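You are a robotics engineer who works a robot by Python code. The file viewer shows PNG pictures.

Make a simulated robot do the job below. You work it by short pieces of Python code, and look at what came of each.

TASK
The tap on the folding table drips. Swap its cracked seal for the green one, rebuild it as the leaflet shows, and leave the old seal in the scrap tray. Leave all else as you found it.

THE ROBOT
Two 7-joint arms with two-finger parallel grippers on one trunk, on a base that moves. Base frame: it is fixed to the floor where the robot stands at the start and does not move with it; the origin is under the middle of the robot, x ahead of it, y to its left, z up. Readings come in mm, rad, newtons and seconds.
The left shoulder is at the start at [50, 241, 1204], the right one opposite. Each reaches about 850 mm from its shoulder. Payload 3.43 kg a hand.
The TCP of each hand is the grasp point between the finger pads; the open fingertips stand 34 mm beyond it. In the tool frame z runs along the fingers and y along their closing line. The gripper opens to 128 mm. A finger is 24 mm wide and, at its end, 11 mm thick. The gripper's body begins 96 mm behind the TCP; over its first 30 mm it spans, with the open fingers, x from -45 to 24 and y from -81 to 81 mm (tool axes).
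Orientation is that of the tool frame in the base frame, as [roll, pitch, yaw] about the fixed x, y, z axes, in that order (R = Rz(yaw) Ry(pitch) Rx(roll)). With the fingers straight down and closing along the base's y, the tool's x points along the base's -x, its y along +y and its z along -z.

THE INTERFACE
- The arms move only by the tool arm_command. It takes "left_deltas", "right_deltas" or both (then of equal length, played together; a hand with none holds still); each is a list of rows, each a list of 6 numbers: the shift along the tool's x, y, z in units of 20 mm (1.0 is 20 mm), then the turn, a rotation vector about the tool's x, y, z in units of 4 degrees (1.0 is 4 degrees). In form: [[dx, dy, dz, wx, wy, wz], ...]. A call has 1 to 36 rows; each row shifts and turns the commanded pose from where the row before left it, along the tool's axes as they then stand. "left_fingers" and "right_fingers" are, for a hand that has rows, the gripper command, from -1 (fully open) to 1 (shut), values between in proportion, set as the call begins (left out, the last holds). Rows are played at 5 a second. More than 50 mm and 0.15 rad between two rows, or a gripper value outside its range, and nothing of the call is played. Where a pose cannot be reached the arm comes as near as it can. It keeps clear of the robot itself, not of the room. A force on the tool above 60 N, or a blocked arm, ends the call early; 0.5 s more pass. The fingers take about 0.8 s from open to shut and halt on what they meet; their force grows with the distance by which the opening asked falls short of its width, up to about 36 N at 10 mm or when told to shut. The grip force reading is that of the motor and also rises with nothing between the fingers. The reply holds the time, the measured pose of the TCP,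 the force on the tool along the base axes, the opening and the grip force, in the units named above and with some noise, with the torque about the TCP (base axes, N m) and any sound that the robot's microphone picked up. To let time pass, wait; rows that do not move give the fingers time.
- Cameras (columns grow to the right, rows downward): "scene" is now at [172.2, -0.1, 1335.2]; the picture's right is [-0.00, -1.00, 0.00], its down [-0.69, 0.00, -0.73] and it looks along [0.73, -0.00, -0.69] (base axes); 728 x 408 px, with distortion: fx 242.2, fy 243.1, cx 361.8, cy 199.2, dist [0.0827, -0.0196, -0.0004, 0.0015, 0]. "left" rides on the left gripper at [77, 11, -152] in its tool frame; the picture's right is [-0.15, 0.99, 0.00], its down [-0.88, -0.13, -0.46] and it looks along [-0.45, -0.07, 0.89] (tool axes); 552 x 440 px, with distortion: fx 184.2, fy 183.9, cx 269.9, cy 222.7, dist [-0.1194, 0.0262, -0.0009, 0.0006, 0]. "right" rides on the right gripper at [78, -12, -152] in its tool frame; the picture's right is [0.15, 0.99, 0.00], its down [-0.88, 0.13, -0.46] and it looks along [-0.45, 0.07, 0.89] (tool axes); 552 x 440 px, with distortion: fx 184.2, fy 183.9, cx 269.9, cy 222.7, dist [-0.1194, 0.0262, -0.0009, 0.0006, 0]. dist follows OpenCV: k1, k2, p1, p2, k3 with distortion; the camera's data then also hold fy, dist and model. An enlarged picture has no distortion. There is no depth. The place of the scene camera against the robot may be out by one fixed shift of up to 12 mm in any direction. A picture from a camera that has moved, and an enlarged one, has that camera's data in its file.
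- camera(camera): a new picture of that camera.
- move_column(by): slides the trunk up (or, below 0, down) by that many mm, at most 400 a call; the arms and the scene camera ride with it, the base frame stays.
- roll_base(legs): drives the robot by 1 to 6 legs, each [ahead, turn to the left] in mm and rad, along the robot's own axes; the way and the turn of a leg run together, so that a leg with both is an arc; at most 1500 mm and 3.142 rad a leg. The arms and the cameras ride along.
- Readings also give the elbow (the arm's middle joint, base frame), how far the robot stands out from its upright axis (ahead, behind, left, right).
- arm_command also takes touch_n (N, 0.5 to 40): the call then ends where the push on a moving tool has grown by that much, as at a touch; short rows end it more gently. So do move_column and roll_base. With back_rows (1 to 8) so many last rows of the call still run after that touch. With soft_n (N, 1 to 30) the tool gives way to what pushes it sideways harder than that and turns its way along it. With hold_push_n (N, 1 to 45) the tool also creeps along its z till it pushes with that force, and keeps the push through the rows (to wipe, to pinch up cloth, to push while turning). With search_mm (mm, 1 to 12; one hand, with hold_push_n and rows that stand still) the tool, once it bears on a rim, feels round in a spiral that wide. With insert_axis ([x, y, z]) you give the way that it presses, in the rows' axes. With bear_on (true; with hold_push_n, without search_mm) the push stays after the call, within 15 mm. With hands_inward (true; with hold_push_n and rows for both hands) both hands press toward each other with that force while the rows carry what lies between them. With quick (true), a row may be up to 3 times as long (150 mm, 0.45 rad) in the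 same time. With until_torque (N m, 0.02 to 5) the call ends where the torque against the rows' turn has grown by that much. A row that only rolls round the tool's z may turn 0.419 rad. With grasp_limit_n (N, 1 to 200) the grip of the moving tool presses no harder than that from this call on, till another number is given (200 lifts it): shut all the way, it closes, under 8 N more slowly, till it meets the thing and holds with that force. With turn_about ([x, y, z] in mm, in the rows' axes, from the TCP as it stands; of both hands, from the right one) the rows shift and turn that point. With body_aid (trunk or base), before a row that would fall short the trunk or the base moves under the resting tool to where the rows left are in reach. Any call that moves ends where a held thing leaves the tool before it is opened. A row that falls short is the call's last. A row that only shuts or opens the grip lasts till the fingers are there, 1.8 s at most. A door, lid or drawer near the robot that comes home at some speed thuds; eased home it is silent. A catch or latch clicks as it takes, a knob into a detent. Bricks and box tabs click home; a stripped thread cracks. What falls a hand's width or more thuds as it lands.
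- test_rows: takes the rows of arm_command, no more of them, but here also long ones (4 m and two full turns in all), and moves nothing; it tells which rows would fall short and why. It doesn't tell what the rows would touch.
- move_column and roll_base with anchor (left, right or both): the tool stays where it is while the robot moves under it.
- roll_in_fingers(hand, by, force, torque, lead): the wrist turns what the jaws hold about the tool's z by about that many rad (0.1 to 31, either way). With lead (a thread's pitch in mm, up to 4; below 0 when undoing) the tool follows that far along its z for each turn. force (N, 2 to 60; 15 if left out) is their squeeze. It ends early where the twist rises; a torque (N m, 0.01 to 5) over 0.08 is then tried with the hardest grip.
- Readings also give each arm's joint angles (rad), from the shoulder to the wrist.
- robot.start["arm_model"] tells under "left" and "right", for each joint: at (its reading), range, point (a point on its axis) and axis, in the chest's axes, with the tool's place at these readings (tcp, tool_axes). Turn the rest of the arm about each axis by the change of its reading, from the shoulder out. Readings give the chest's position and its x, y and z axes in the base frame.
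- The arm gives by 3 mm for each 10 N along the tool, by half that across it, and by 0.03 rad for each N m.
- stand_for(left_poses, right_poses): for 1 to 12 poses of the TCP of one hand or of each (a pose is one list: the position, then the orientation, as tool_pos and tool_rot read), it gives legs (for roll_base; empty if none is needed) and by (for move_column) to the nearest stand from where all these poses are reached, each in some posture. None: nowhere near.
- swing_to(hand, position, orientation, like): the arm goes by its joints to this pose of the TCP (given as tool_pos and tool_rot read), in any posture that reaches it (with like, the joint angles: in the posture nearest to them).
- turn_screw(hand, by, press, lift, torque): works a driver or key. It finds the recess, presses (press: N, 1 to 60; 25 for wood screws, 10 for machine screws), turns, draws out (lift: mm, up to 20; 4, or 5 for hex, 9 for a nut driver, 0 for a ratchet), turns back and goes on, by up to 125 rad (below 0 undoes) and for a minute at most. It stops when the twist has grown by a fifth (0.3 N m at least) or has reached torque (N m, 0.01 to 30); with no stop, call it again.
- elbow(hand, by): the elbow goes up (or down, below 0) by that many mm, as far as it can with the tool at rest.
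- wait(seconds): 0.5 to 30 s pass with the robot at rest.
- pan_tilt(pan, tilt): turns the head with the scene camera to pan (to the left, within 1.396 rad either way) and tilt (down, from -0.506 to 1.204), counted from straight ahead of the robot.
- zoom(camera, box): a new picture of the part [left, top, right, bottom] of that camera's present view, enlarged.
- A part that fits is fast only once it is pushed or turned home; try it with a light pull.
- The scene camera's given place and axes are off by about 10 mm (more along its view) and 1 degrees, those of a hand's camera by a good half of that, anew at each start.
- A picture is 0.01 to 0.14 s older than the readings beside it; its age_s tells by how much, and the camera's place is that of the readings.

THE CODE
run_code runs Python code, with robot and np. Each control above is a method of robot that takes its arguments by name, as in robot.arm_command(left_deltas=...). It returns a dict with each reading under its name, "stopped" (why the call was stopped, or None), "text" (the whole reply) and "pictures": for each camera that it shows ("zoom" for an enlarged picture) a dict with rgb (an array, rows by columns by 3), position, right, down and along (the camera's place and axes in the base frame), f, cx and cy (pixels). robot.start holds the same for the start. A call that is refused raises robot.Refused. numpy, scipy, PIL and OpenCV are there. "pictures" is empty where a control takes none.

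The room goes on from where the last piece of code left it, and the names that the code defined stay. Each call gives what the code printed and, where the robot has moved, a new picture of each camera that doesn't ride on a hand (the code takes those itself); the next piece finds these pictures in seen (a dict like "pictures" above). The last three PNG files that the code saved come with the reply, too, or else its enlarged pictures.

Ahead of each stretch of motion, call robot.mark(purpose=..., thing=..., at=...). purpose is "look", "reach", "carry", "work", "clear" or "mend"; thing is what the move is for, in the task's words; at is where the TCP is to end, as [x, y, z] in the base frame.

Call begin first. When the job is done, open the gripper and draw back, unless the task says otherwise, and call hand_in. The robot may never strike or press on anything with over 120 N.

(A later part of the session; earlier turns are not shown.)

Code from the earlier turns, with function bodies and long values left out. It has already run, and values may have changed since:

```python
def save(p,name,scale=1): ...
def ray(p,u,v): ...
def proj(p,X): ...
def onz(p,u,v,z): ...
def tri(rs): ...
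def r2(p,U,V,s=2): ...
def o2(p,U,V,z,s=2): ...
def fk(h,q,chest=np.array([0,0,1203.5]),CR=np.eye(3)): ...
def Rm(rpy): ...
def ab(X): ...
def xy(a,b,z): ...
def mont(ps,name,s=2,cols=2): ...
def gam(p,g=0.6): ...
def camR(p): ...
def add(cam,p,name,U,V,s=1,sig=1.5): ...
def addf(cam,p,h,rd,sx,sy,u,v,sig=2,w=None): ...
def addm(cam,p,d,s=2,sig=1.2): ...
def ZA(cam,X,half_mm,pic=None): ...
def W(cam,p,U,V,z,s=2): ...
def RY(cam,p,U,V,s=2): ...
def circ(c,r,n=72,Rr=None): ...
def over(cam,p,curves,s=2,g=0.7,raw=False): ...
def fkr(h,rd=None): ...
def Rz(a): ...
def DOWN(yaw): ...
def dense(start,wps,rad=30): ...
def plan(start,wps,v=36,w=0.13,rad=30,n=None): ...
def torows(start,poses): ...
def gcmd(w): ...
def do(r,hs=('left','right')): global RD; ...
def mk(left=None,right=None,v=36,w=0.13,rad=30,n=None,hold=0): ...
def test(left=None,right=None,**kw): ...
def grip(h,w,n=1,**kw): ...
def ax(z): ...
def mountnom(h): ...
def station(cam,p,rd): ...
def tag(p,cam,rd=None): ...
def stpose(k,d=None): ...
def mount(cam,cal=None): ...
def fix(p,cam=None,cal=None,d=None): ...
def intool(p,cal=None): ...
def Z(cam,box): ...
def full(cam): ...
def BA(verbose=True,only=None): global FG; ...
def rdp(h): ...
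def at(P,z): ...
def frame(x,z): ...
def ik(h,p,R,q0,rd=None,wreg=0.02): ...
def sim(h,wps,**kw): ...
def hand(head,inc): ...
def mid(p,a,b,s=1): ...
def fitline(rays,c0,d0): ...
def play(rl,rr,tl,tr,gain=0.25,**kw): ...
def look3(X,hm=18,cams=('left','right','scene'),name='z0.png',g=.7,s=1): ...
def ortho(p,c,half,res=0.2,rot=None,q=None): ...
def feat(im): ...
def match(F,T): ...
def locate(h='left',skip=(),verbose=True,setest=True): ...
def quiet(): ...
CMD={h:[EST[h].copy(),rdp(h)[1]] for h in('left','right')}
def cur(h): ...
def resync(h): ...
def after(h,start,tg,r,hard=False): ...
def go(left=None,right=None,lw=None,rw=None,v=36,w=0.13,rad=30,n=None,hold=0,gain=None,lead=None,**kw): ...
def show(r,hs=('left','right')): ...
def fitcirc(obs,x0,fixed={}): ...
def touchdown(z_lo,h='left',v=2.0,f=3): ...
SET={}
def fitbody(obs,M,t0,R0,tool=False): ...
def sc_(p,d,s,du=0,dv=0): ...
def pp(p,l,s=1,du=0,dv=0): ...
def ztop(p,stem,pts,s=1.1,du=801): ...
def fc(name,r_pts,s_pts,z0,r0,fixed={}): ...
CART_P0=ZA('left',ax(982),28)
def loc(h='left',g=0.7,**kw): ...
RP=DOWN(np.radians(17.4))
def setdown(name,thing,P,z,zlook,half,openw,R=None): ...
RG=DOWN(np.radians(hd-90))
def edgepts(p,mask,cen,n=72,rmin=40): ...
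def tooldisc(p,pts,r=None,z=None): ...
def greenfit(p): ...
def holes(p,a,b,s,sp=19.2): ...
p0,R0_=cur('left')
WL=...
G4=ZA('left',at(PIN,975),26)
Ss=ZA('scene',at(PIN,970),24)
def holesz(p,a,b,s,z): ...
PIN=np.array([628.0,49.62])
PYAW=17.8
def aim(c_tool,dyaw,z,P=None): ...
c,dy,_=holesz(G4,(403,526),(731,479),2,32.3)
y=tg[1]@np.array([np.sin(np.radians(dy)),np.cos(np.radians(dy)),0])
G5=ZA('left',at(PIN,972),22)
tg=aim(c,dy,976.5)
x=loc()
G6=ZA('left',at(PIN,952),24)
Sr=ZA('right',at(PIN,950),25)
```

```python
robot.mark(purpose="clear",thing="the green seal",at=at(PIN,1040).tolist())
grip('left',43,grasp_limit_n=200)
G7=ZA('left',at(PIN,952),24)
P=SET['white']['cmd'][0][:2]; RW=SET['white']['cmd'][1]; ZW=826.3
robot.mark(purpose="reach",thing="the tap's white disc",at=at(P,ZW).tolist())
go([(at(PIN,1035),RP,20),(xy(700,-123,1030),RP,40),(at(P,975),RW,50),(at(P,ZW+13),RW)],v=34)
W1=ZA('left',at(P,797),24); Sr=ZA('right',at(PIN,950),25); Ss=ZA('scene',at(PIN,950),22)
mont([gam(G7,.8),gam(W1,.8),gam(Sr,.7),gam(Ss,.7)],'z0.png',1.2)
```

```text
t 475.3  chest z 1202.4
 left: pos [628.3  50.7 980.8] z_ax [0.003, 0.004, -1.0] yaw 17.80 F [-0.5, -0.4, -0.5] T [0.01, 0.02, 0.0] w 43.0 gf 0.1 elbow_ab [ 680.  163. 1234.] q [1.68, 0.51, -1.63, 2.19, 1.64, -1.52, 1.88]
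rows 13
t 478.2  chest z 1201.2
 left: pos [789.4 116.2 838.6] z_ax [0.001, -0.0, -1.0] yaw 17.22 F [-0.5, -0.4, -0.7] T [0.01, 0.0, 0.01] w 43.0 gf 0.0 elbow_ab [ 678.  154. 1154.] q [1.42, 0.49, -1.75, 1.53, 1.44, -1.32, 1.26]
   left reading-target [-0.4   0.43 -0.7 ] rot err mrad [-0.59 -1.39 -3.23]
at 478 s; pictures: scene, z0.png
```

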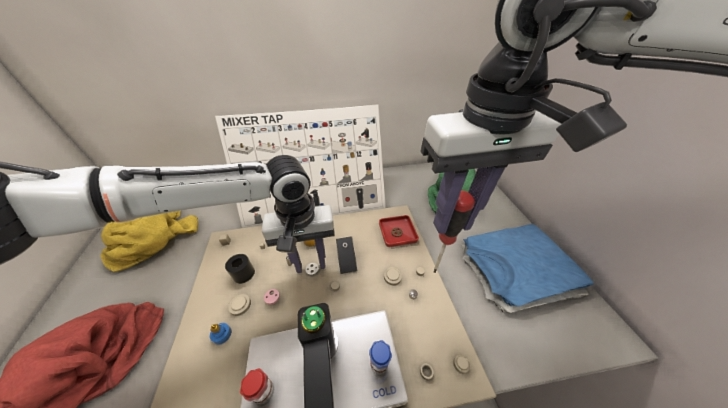

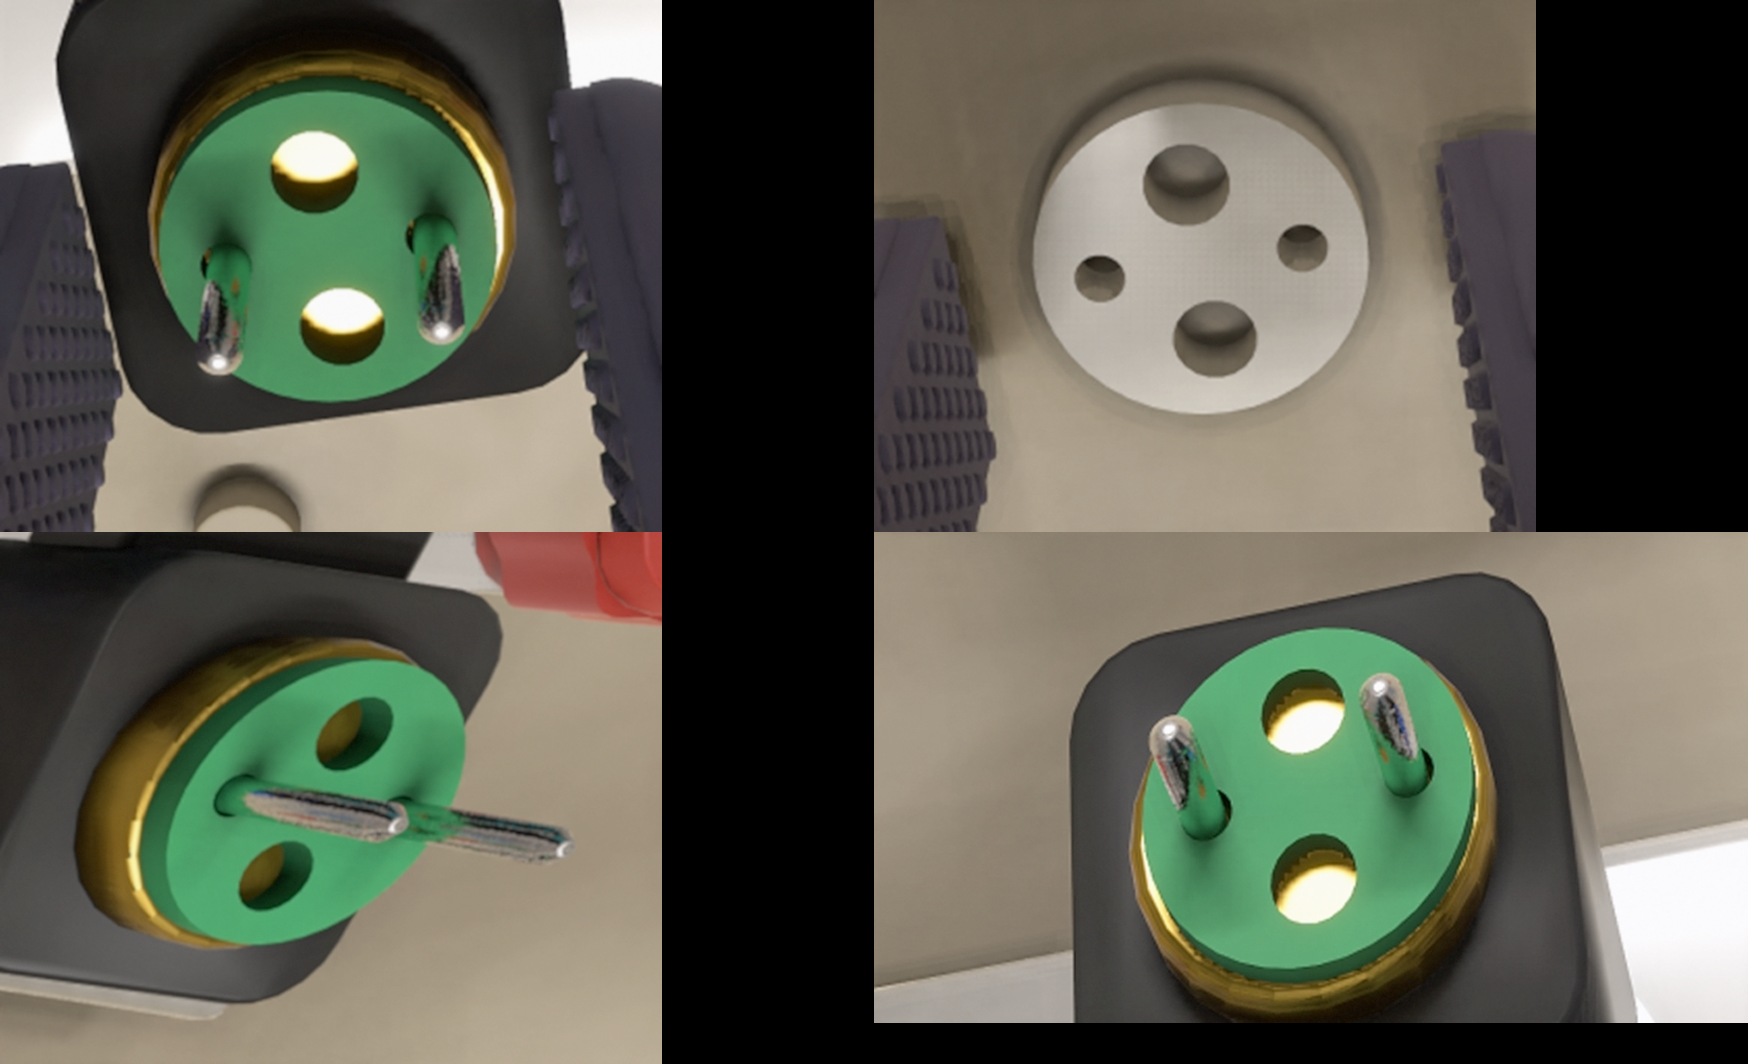

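```python
def sub(l,s,du=0,dv=0): return [((u-du+.5)/s-.5,(v-dv+.5)/s-.5) for u,v in l]
print('pins now',W(None,G7,218,363,968.1,1.2),W(None,G7,442,332,968.1,1.2))
cw,dy=holes(W1,(1100-874,278),(1302-874,248),1.2); cc,_=tooldisc(W1,sub([(1200,103),(1369,256),(1202,413),(1033,260),(1083,148),(1320,146),(1320,368),(1085,370)],1.2,874),r=15.65); print(cw,dy,cc)
zt=(cw[2]-.45+cc[2])/2; c,dy,_=holesz(W1,(1100-874,278),(1302-874,248),1.2,zt); print(c,dy)
t_,R_=stpose(W1['st']); Xw=t_+R_@c; print('disc top',Xw,'station',t_,'CMD',CMD['left'][0])
dz=c[2]-30.0
p0,R0_=cur('left'); tg=np.array([.5*(Xw[0]+p0[0]+(R_@c)[0]),.5*(Xw[1]+p0[1]+(R_@c)[1]),p0[2]-dz]); print(tg)
r=go([(tg,R0_)],v=4,touch_n=4)
grip('left',0)
W2=ZA('left',at(P,797),24); save(gam(W2,.8),'z0.png',2)
```

```text
pins now [630.99  40.69 968.1 ] [625.17  58.94 968.1 ]
[-0.2  -1.13 43.86] 0.44124283852428875 [ 0.21 -0.98 42.86]
[ 0.1  -1.07 43.14] 0.44124283852425755
disc top [790.2  115.27 795.56] station [789.88 116.29 838.7 ] CMD [789.72 115.86 839.16]
[790.12 115.05 826.02]
rows 6
t 479.8  chest z 1201.2
 left: pos [789.6 114.9 824.7] z_ax [0.001, -0.0, -1.0] yaw 17.22 F [-0.1, 1.0, -0.6] T [-0.03, -0.01, -0.03] w 43.0 gf 0.2 elbow_ab [ 681.  153. 1147.] q [1.39, 0.48, -1.76, 1.51, 1.42, -1.3, 1.26]
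   left reading-target [-0.52 -0.15 -1.32] rot err mrad [-0.51 -1.18 -2.75]
t 480.8  chest z 1201.2
 left: pos [789.6 115.  824.6] z_ax [0.001, -0.0, -1.0] yaw 17.22 F [0.1, -0.5, -0.2] T [0.0, 0.01, -0.02] w 29.9 gf 35.8 elbow_ab [ 681.  153. 1147.] q [1.39, 0.48, -1.76, 1.51, 1.42, -1.3, 1.26]
at 481 s; pictures: scene, z0.png
```

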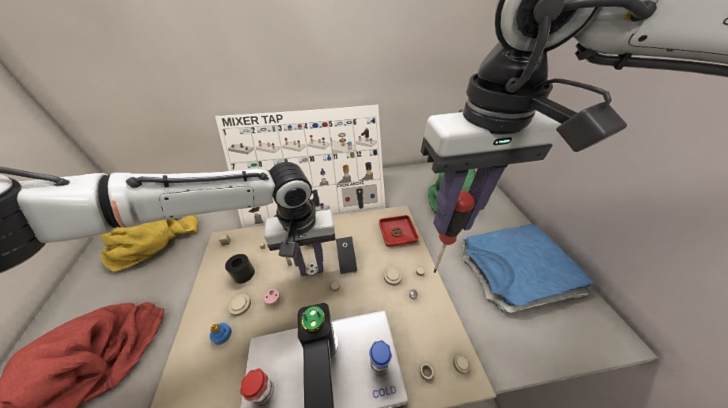

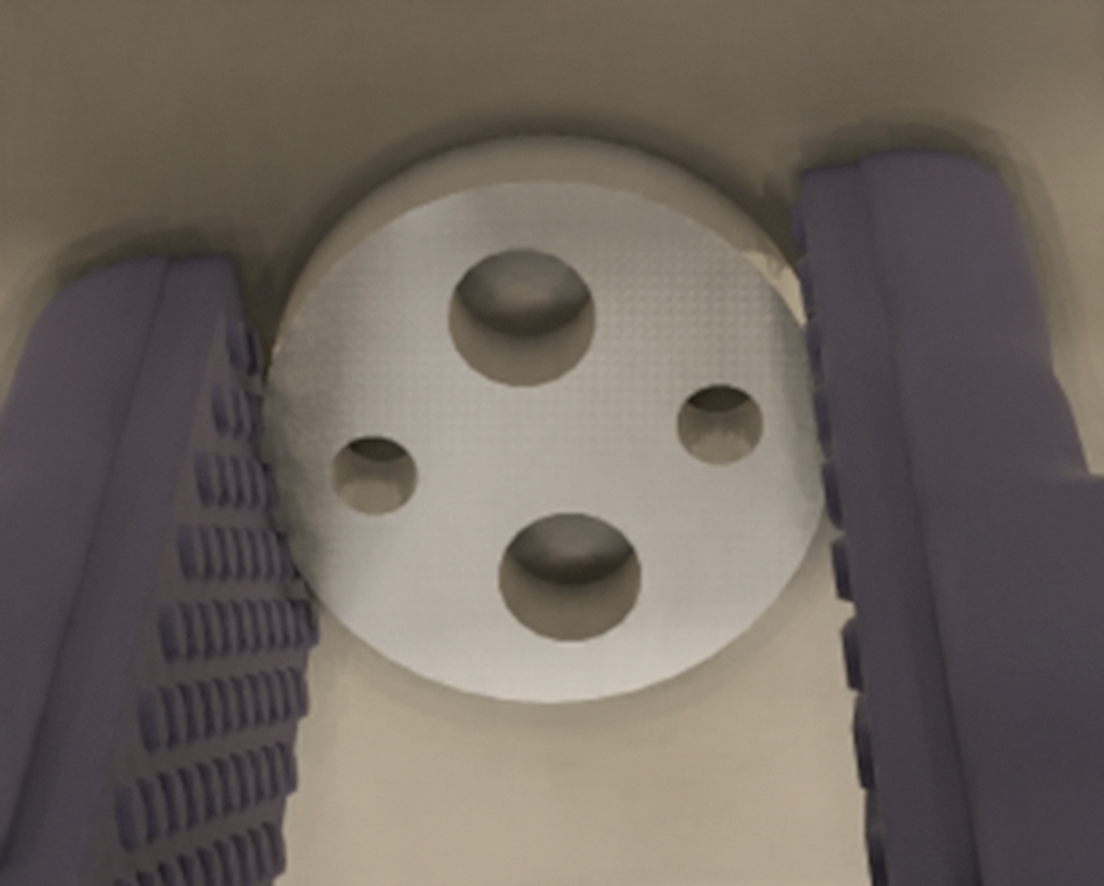

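```python
PIN=np.array([628.03,49.7]); PYAW=17.75
cw,dy=holes(W2,(375,476),(720,424),2); cc,_=tooldisc(W2,sub([(548,181),(548,703),(345,255),(748,252),(755,620),(345,628)],2),r=15.65); print(cw,dy,cc)
c,dy,_=holesz(W2,(375,476),(720,424),2,(cw[2]-.45+cc[2])/2); print(c,dy)
def tohover(P,R0,tg,via,v=32):
    go([(at(P,975),R0,50),(via,tg[1],40),(np.array([tg[0][0],tg[0][1],tg[0][2]+42]),tg[1],20),tg],v=v)
tg=aim(c,dy,968+c[2]+7.2+5)
robot.mark(purpose="carry",thing="the tap's white disc",at=at(PIN,985).tolist())
tohover(cur('left')[0],cur('left')[1],tg,xy(700,-123,1045))
x=loc(g=.3); print('holes over',x[0]+x[1]@c,'pins',PIN)
W3=ZA('left',at(PIN,978),24); save(gam(W3,.8),'z0.png',2)
```

```text
[-0.58 -0.25 29.58] 0.6751304263211209 [-0.3  -0.23 28.9 ]
[-0.33 -0.21 29.01] 0.6751304263211011
rows 14
t 483.9  chest z 1203.6
 left: pos [ 626.7   50.3 1010.8] z_ax [0.001, -0.0, -1.0] yaw 17.22 F [-1.0, -0.5, -0.6] T [-0.02, 0.0, -0.03] w 29.9 gf 35.8 elbow_ab [ 678.  161. 1248.] q [1.72, 0.52, -1.57, 2.18, 1.72, -1.56, 1.86]
   left reading-target [-0.96  0.5   1.59] rot err mrad [-0.27 -1.13  2.58]
loc left [ 626.69   50.16 1011.08] true-CMD [-0.78  0.26  1.55] z_ax [0.002, 0.0001, -1.0] yaw 17.21
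holes over [627.12  50.06 982.07] pins [628.03  49.7 ]
at 484 s; pictures: scene, z0.png
```

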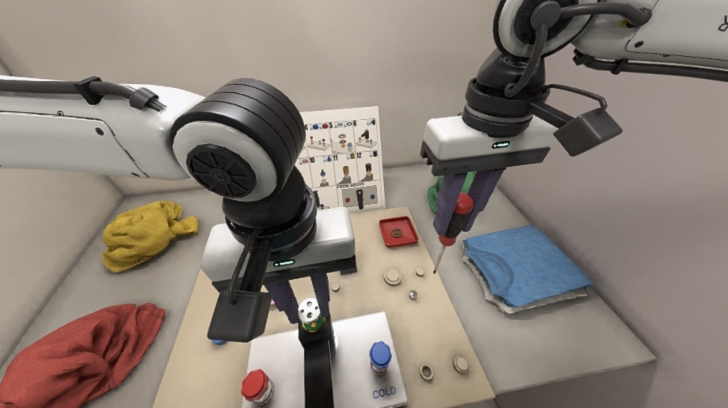

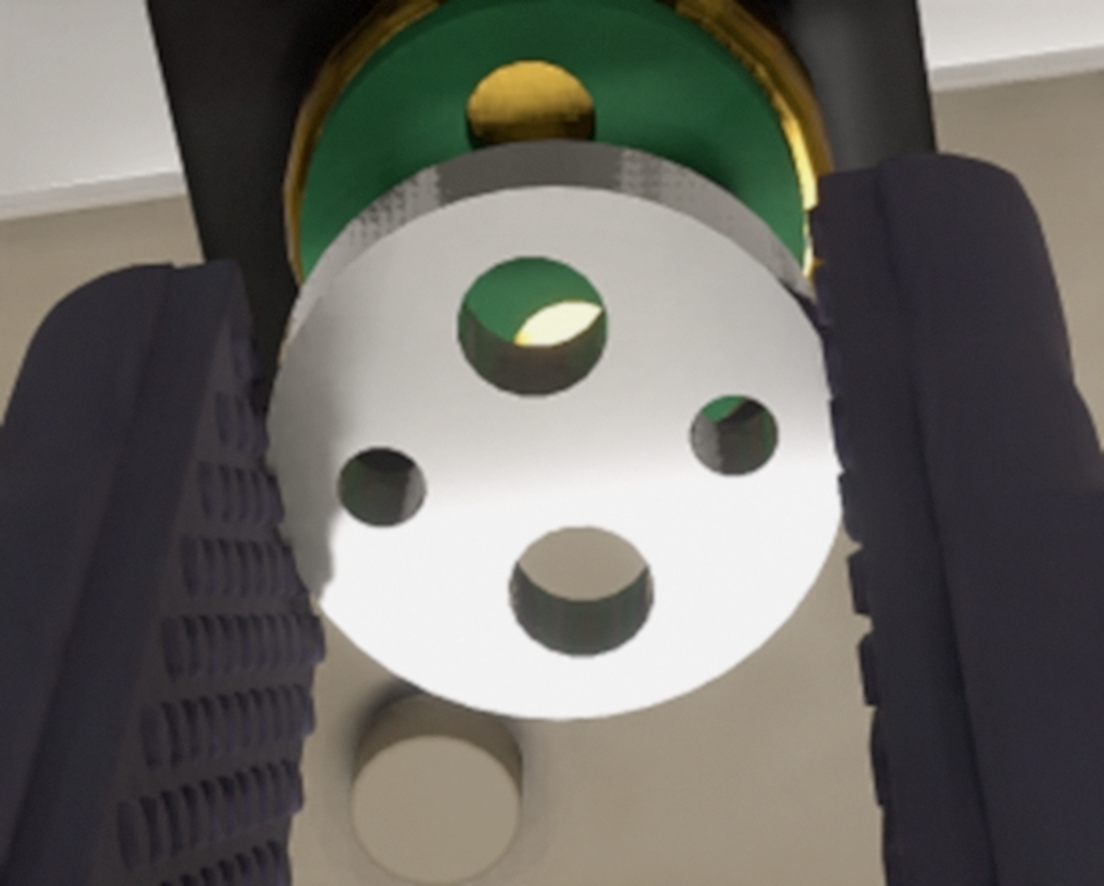

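```python
print(holesz(W3,(382,487),(734,435),2,c[2]))
r=go([aim(c,dy,1005.5)+(1,),aim(c,dy,980.5)],v=3.2,touch_n=5)
x=loc(); W4=ZA('left',at(PIN,958),24); mont([gam(W4,.8)],'z0.png',1.4,1)
```

```text
(array([-0.32, -0.22, 29.01]), np.float64(0.49200928279322137), np.float64(19.13966345375197))
rows 12
t 486.8 STOPPED: stopped in row 12 (left hand): the force on the tool changed by as much as was asked; the commanded pose now lies on the row's line, as far along as the tool got chest z 1203.5
 left: pos [628.2  50.1 983.5] z_ax [0.001, -0.0, -1.0] yaw 17.22 F [0.5, 0.0, -0.6] T [0.0, 0.02, -0.01] w 29.9 gf 35.9 elbow_ab [ 682.  159. 1229.] q [1.67, 0.51, -1.61, 2.19, 1.65, -1.52, 1.87]
   left reading-target [0.54 0.3  3.  ] rot err mrad [-0.27 -1.13  2.58]
loc left [628.25  49.61 984.06] true-CMD [ 0.59 -0.19  0.56] z_ax [0.0024, 0.0007, -1.0] yaw 17.18
at 487 s; pictures: scene, z0.png
```

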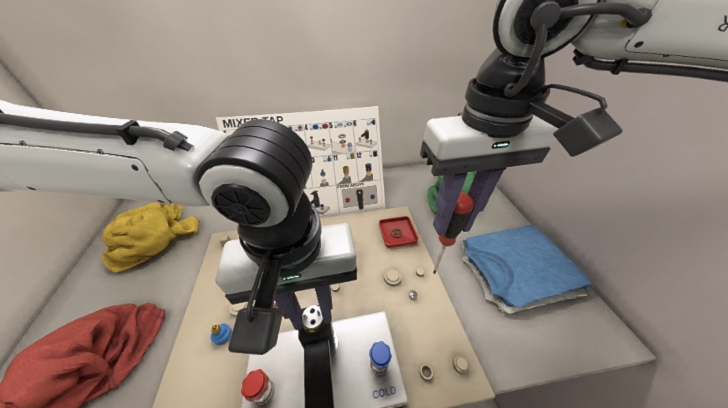

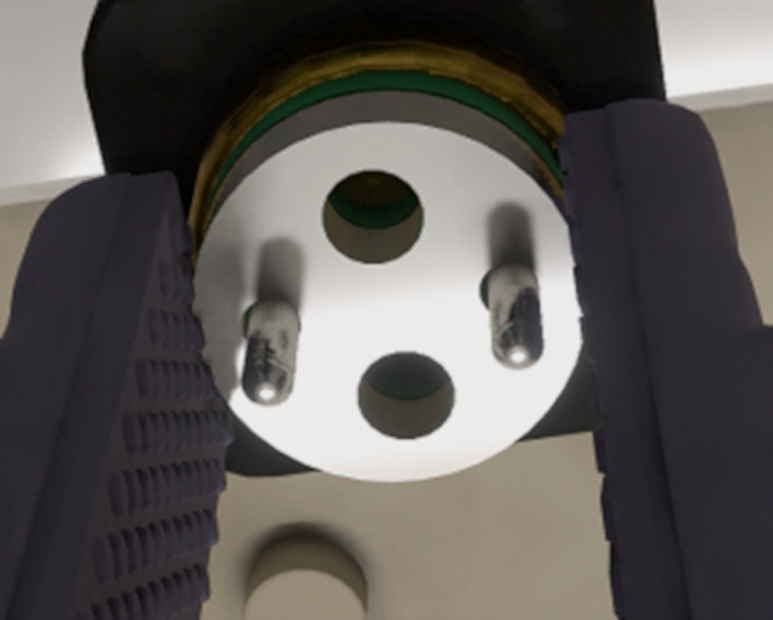

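```python
robot.mark(purpose="clear",thing="the tap's white disc",at=at(PIN,1035).tolist())
grip('left',43)
P=SET['pink']['cmd'][0][:2]; RK=SET['pink']['cmd'][1]; ZK=836.5
robot.mark(purpose="reach",thing="the tap's pink disc",at=at(P,ZK).tolist())
go([(at(PIN,1035),RP,20),(xy(685,-68,1025),RP,40),(at(P,960),RK,50),(at(P,ZK+13),RK)],v=34)
K1=ZA('left',at(P,807),24); Sr=ZA('right',at(PIN,953),25)
mont([gam(K1,.8),gam(Sr,.7)],'z0.png',1.5)
```

```text
t 487.4  chest z 1203.5
 left: pos [628.   51.2 983.8] z_ax [0.001, -0.0, -1.0] yaw 17.22 F [-0.5, 0.1, -0.3] T [0.0, -0.01, -0.02] w 42.7 gf 0.1 elbow_ab [ 681.  161. 1232.] q [1.67, 0.52, -1.61, 2.19, 1.65, -1.52, 1.87]
rows 12
t 490.0  chest z 1203.6
 left: pos [711.9 181.4 849.8] z_ax [-0.0, 0.001, -1.0] yaw 17.22 F [-0.7, 0.4, 0.5] T [-0.03, 0.0, 0.05] w 42.7 gf 0.1 elbow_ab [ 644.  245. 1165.] q [1.4, 0.81, -1.75, 1.9, 1.36, -1.33, 1.33]
   left reading-target [-0.48 -0.2   0.3 ] rot err mrad [ 0.3   0.72 -3.08]
at 490 s; pictures: scene, z0.png
```

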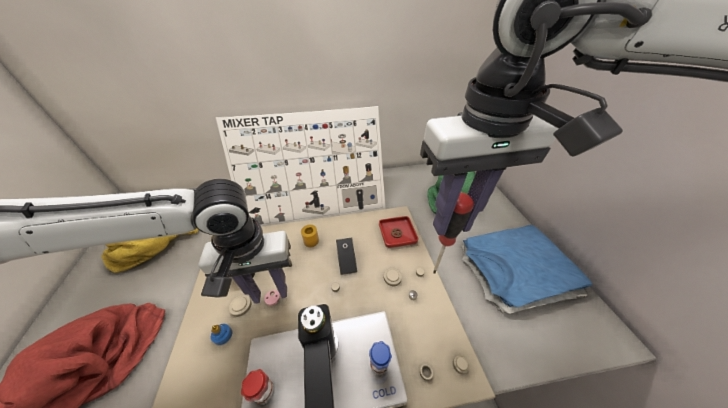

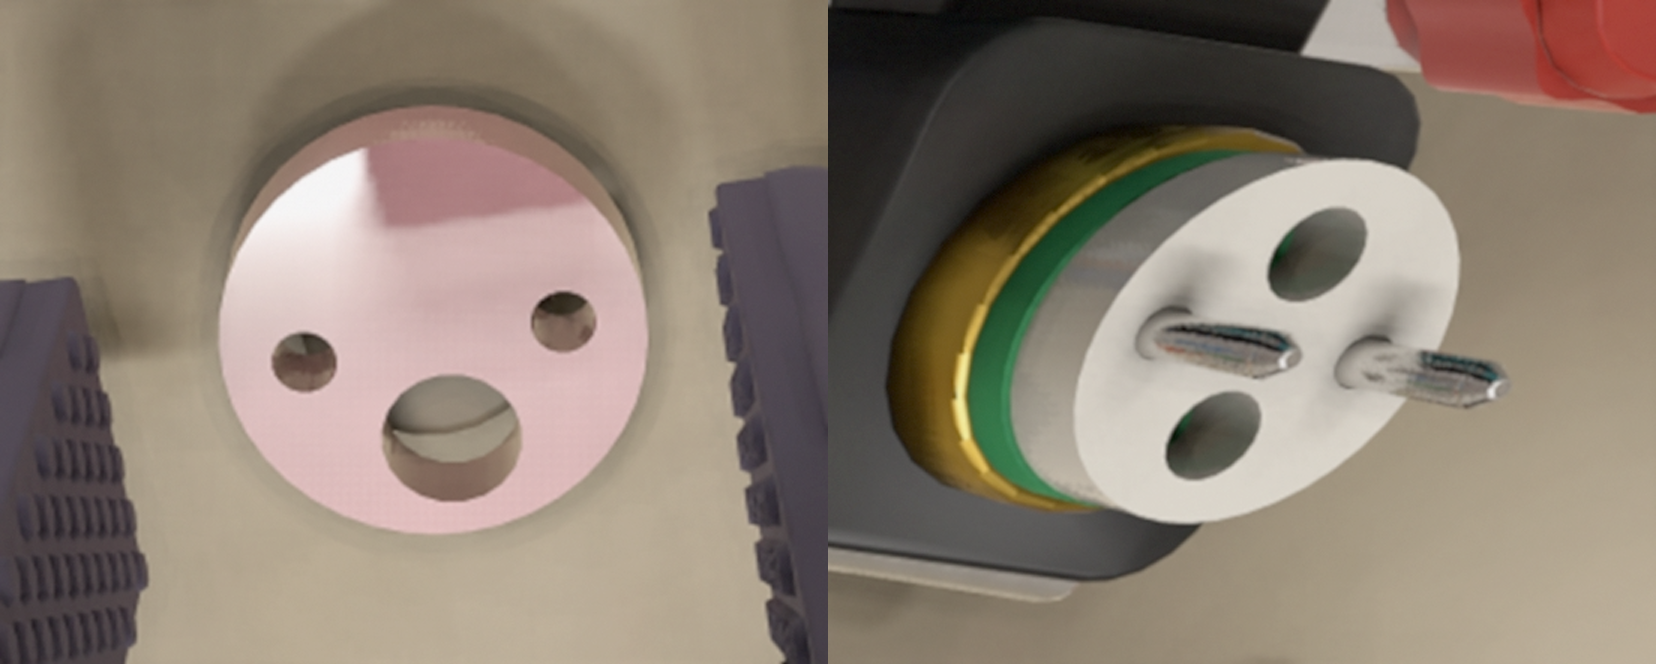

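```python
cw,dy=holes(K1,(304,362),(563,321),1.5); cc,_=tooldisc(K1,sub([(432,139),(648,333),(435,534),(220,338),(283,195),(585,193),(588,475),(285,478)],1.5),r=15.65); print(cw,dy,cc)
c,dy,_=holesz(K1,(304,362),(563,321),1.5,(cw[2]-.45+cc[2])/2); print(c,dy)
def centre_on(p,c,ztool):
    t_,R_=stpose(p['st']); p0,R0_=cur('left'); o=R_@c; b=.5*(t_+p0)
    return np.array([b[0]+o[0],b[1]+o[1],b[2]-(c[2]-ztool)]),R0_
r=go([centre_on(K1,c,30.2)],v=5)
grip('left',0)
K2=ZA('left',at(P,807),24); save(gam(K2,.8),'z0.png',2)
```

```text
[-0.63  0.63 43.43] 1.0399027813377644 [-0.77  0.71 43.56]
[-0.56  0.65 43.27] 1.0399027813377952
rows 5
t 491.2  chest z 1203.6
 left: pos [712.7 182.7 835.8] z_ax [0.001, -0.0, -1.0] yaw 17.22 F [-0.3, 0.2, -0.1] T [0.03, 0.0, 0.02] w 42.7 gf 0.1 elbow_ab [ 642.  246. 1156.] q [1.38, 0.8, -1.76, 1.88, 1.33, -1.3, 1.32]
   left reading-target [ 0.18  0.3  -0.98] rot err mrad [-0.58 -0.69 -2.62]
t 491.9  chest z 1203.6
 left: pos [712.7 182.6 835.6] z_ax [0.001, -0.0, -1.0] yaw 17.22 F [0.1, 0.3, 0.4] T [-0.01, -0.01, 0.03] w 29.6 gf 36.9 elbow_ab [ 642.  246. 1156.] q [1.38, 0.8, -1.76, 1.88, 1.33, -1.3, 1.32]
at 492 s; pictures: scene, z0.png
```

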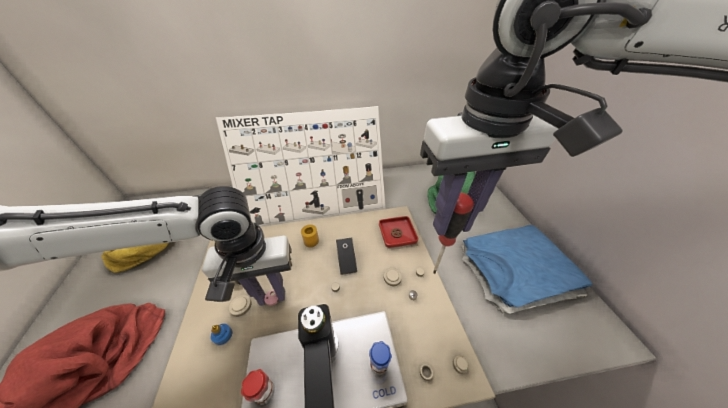

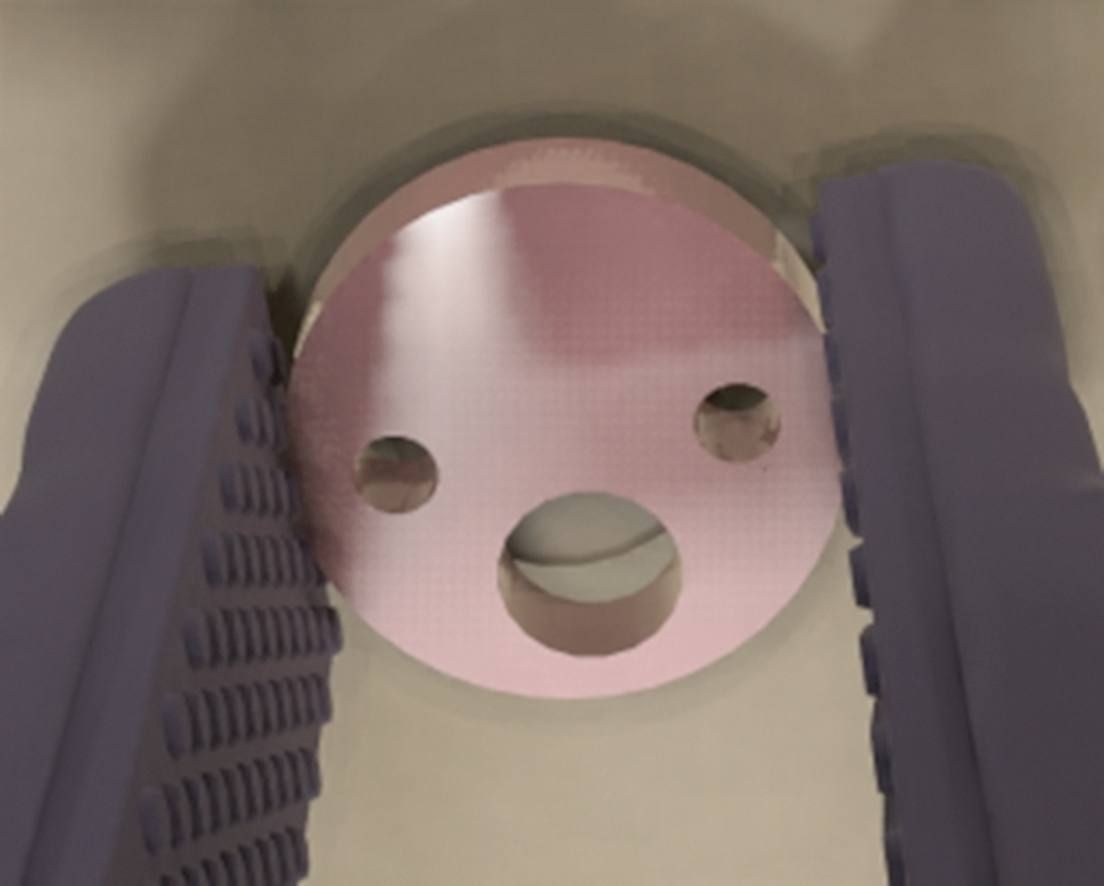

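```python
cw,dy=holes(K2,(396,475),(737,422),2); cc,_=tooldisc(K2,sub([(565,183),(565,699),(365,255),(765,252),(775,615),(365,625)],2),r=15.65); print(cw,dy,cc)
c,dy,_=holesz(K2,(396,475),(737,422),2,(cw[2]-.45+cc[2])/2); print(c,dy)
tg=aim(c,dy,968+c[2]+7+5)
robot.mark(purpose="carry",thing="the tap's pink disc",at=at(PIN,992).tolist())
tohover(cur('left')[0],cur('left')[1],tg,xy(685,-68,1045))
x=loc(g=.3); print('holes over',x[0]+x[1]@c,'pins',PIN)
K3=ZA('left',at(PIN,978),24); save(gam(K3,.8),'z0.png',1.5)
```

```text
[-0.04 -0.24 29.89] 0.9503012614790681 [ 0.31 -0.23 29.03]
[ 0.25 -0.19 29.24] 0.9503012614790987
rows 14
t 495.0  chest z 1202.6
 left: pos [ 626.9   47.7 1008.7] z_ax [0.001, 0.001, -1.0] yaw 16.76 F [-0.1, 0.2, 0.0] T [-0.02, 0.02, -0.02] w 29.6 gf 36.2 elbow_ab [ 678.  161. 1249.] q [1.74, 0.51, -1.57, 2.17, 1.73, -1.56, 1.85]
   left reading-target [-1.32 -2.25 -0.54] rot err mrad [ 0.86 -0.79 -0.62]
loc left [ 628.5    48.28 1010.38] true-CMD [ 0.55 -1.22  1.25] z_ax [0.0007, 0.0019, -1.0] yaw 16.75
holes over [628.34  48.08 981.15] pins [628.03  49.7 ]
at 495 s; pictures: scene, z0.png
```

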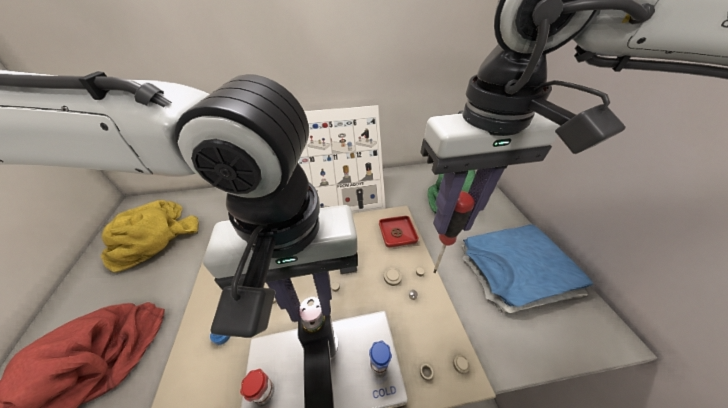

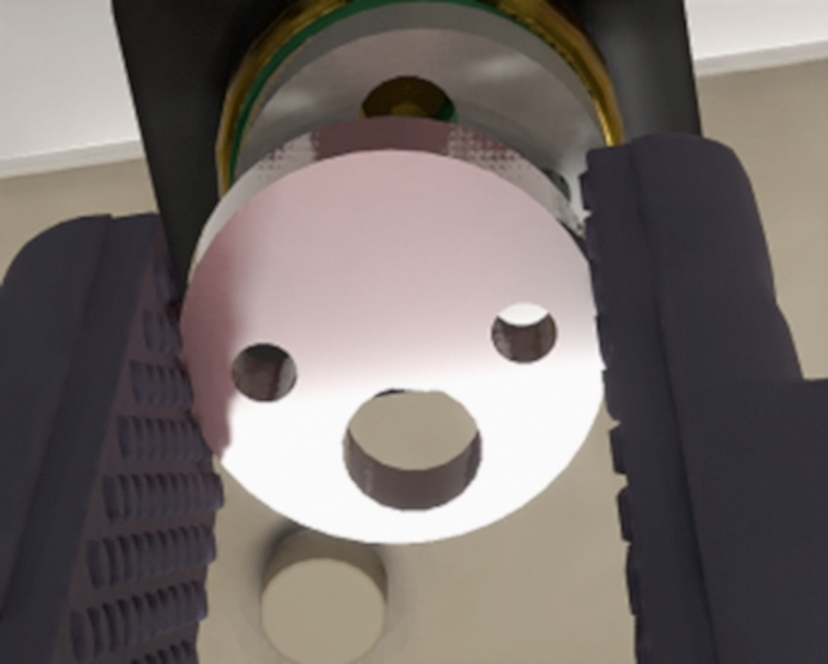

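```python
r=go([aim(c,dy,1006)+(1,),aim(c,dy,987.5)],v=2.8,touch_n=5)
x=loc(); K4=ZA('left',at(PIN,964),24); mont([gam(K4,.8)],'z0.png',1.4,1)
```

```text
rows 11
t 497.6 STOPPED: stopped in row 10 (left hand): the force on the tool changed by as much as was asked; the commanded pose now lies on the row's line, as far along as the tool got chest z 1202.6
 left: pos [627.9  51.9 991.9] z_ax [0.001, 0.001, -1.0] yaw 16.76 F [-1.6, -0.3, 0.8] T [-0.01, 0.02, 0.02] w 29.6 gf 35.9 elbow_ab [ 681.  163. 1240.] q [1.7, 0.52, -1.6, 2.18, 1.68, -1.53, 1.85]
   left reading-target [-0.32  1.95  4.4 ] rot err mrad [ 0.86 -0.79 -0.62]
loc left [628.52  50.57 991.19] true-CMD [ 0.3   0.62 -0.71] z_ax [0.0007, 0.0019, -1.0] yaw 16.75
at 498 s; pictures: scene, z0.png
```

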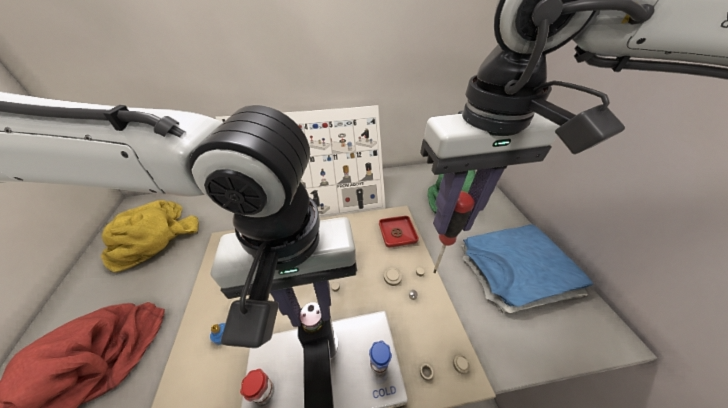

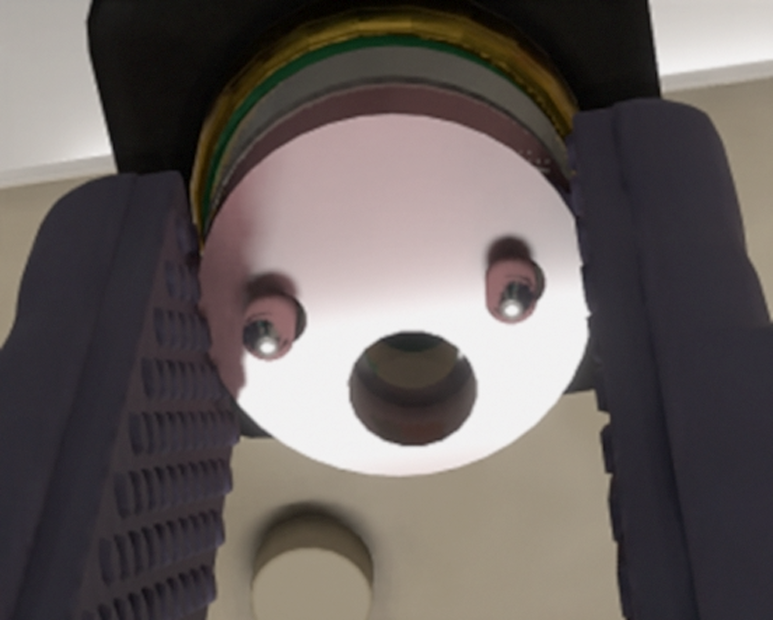

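```python
robot.mark(purpose="clear",thing="the tap's pink disc",at=at(PIN,1035).tolist())
grip('left',45)
K5=ZA('left',at(PIN,964),24)
P=SET['cart']['cmd'][0][:2]; RC=SET['cart']['cmd'][1]; ZC=828.3
robot.mark(purpose="reach",thing="the tap's cartridge",at=at(P,ZC).tolist())
go([(at(PIN,1035),RP,20),(xy(655,-40,1025),RC,40),(at(P,955),RC,55),(at(P,ZC+13),RC)],v=34,lw=47)
C1=ZA('left',at(P,812),27); Sr=ZA('right',at(PIN,956),25); Ss=ZA('scene',at(PIN,958),22)
save(gam(C1,.8),'z0.png',2); mont([gam(K5,.8),gam(Sr,.7)],'z1.png',1.4)
```

```text
t 498.1  chest z 1202.6
 left: pos [629.4  52.3 990.4] z_ax [0.001, 0.001, -1.0] yaw 16.76 F [-0.2, 0.4, 0.3] T [-0.01, 0.0, -0.03] w 44.8 gf 0.1 elbow_ab [ 680.  165. 1236.] q [1.7, 0.52, -1.6, 2.18, 1.68, -1.53, 1.85]
rows 13
t 501.0  chest z 1202.7
 left: pos [637.4 253.7 840.4] z_ax [0.001, 0.004, -1.0] yaw 16.59 F [-0.1, 0.0, -0.5] T [-0.04, 0.0, 0.01] w 46.8 gf 0.1 elbow_ab [ 572.  325. 1171.] q [1.37, 1.15, -1.8, 2.15, 1.26, -1.28, 1.24]
   left reading-target [-0.1  -0.92 -0.9 ] rot err mrad [ 3.83 -1.1   0.04]
at 501 s; pictures: scene, z0.png, z1.png
```

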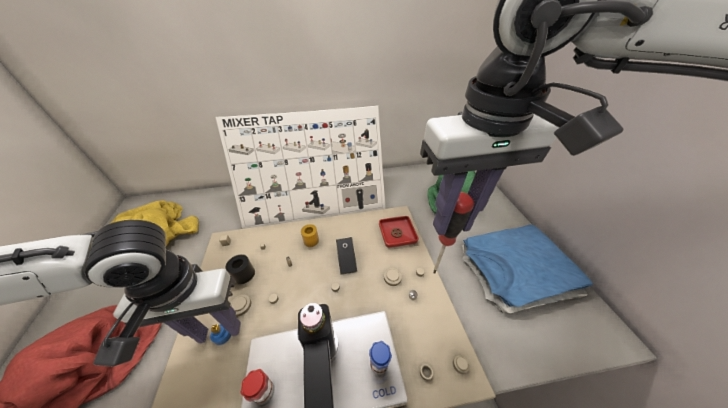

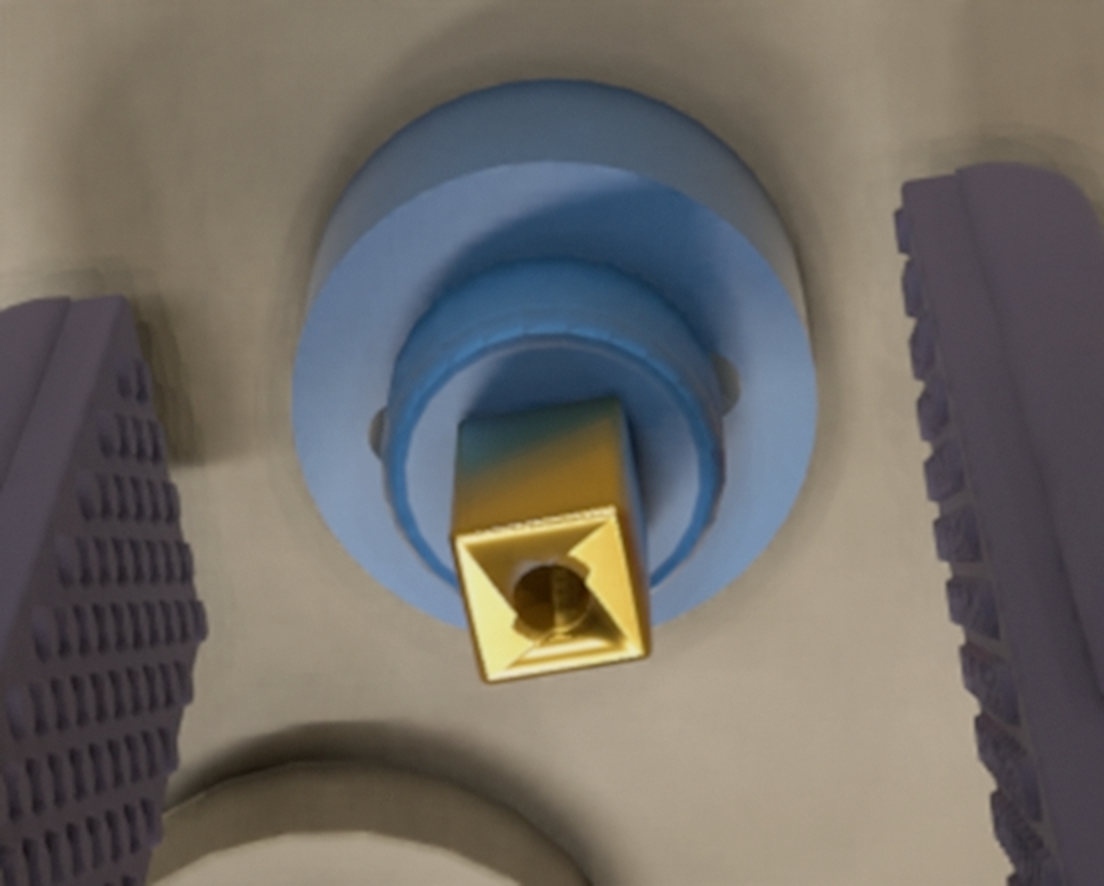

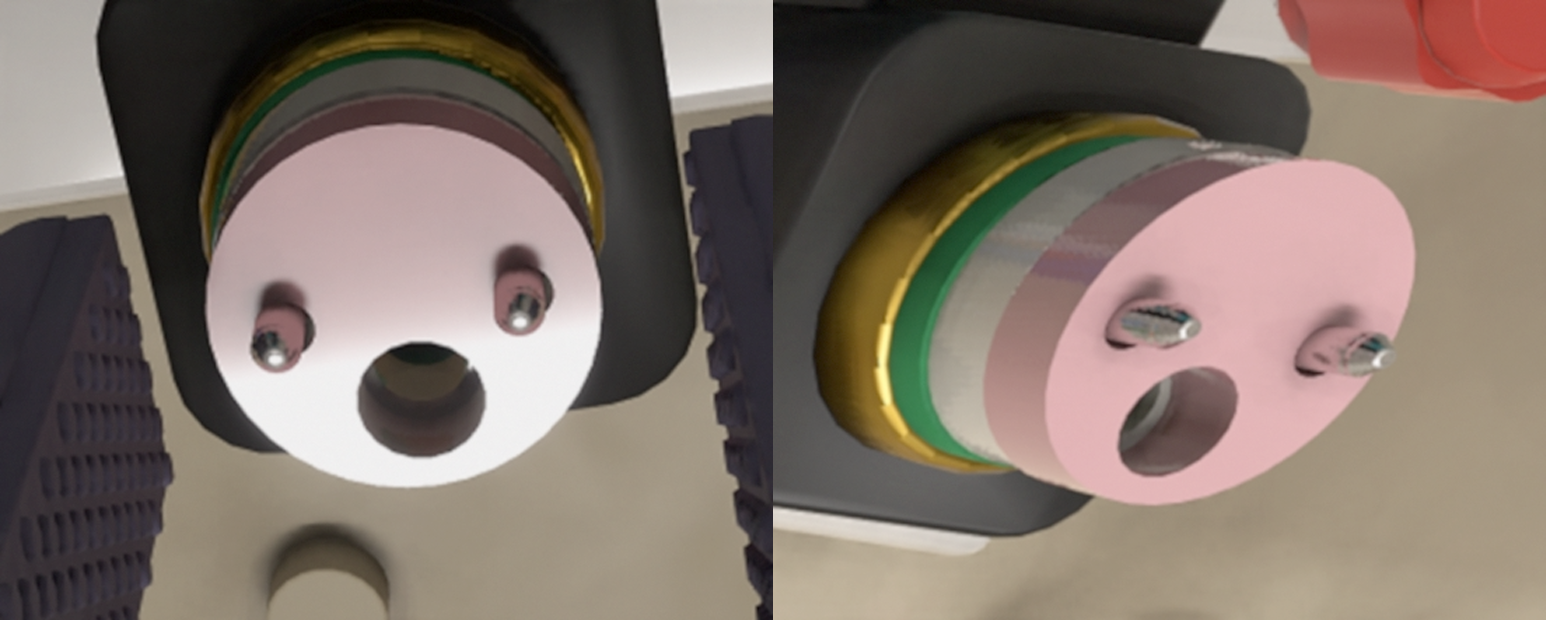

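```python
x,e=tooldisc(CART_P0,sub([(405,135),(597,320),(217,315),(272,195),(540,192),(540,437),(275,440),(480,471)],1.5),z=21.1); print('cart at removal',x,e); RCART=x[2]
print('holes then',holesz(CART_P0,(274,336),(545,297),1.5,21.1),'stem then',holesz(CART_P0,(331,417),(454,396),1.5,-5),holesz(CART_P0,(354,524),(478,503),1.5,-5))
cc,e=tooldisc(C1,sub([(553,161),(817,405),(293,405),(365,235),(745,235),(745,570),(370,575),(465,629)],2),r=RCART); print(cc,e)
print('holes',holesz(C1,(369,434),(740,383),2,cc[2]),'stem',holesz(C1,(452,535),(619,506),2,cc[2]-26.1),holesz(C1,(484,684),(651,657),2,cc[2]-26.1))
r=go([centre_on(C1,cc,21.8)],v=5,touch_n=4)
grip('left',0)
C2=ZA('left',at(P,812),27); save(gam(C2,.8),'z0.png',2)
```

```text
cart at removal [ 0.04 -0.38 16.4 ] 0.23758464457468542
holes then (array([ 0.28, -0.16, 21.1 ]), np.float64(0.305287077607958), np.float64(23.708859296102048)) stem then (array([ 5.09, -0.28, -5.  ]), np.float64(2.110392958094042), np.float64(9.45897445298079)) (array([-4.36,  0.01, -5.  ]), np.float64(2.2393113315788455), np.float64(9.763573855099633))
[ 0.86  0.97 31.8 ] 0.05413311137386222
holes (array([ 1.04,  0.91, 31.8 ]), np.float64(-0.1727983395948819), np.float64(23.412400500765454)) stem (array([5.83, 0.9 , 5.7 ]), np.float64(2.158777805839969), np.float64(9.334455418863337)) (array([-3.64,  1.19,  5.7 ]), np.float64(1.6161250645758993), np.float64(9.525499880110118))
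rows 5
t 502.2  chest z 1202.7
 left: pos [636.8 255.1 829.6] z_ax [0.0, 0.002, -1.0] yaw 16.82 F [0.4, 0.4, 0.4] T [0.01, 0.02, 0.02] w 46.8 gf 0.1 elbow_ab [ 571.  323. 1164.] q [1.35, 1.14, -1.81, 2.14, 1.24, -1.26, 1.24]
   left reading-target [ 0.31  0.33 -1.  ] rot err mrad [ 1.05 -0.55  4.03]
t 503.3  chest z 1202.7
 left: pos [636.8 255.1 829.6] z_ax [0.0, 0.002, -1.0] yaw 16.82 F [-0.4, 0.0, 0.4] T [-0.01, 0.0, -0.01] w 31.5 gf 35.6 elbow_ab [ 571.  323. 1164.] q [1.35, 1.14, -1.81, 2.14, 1.24, -1.26, 1.24]
at 503 s; pictures: scene, z0.png
```

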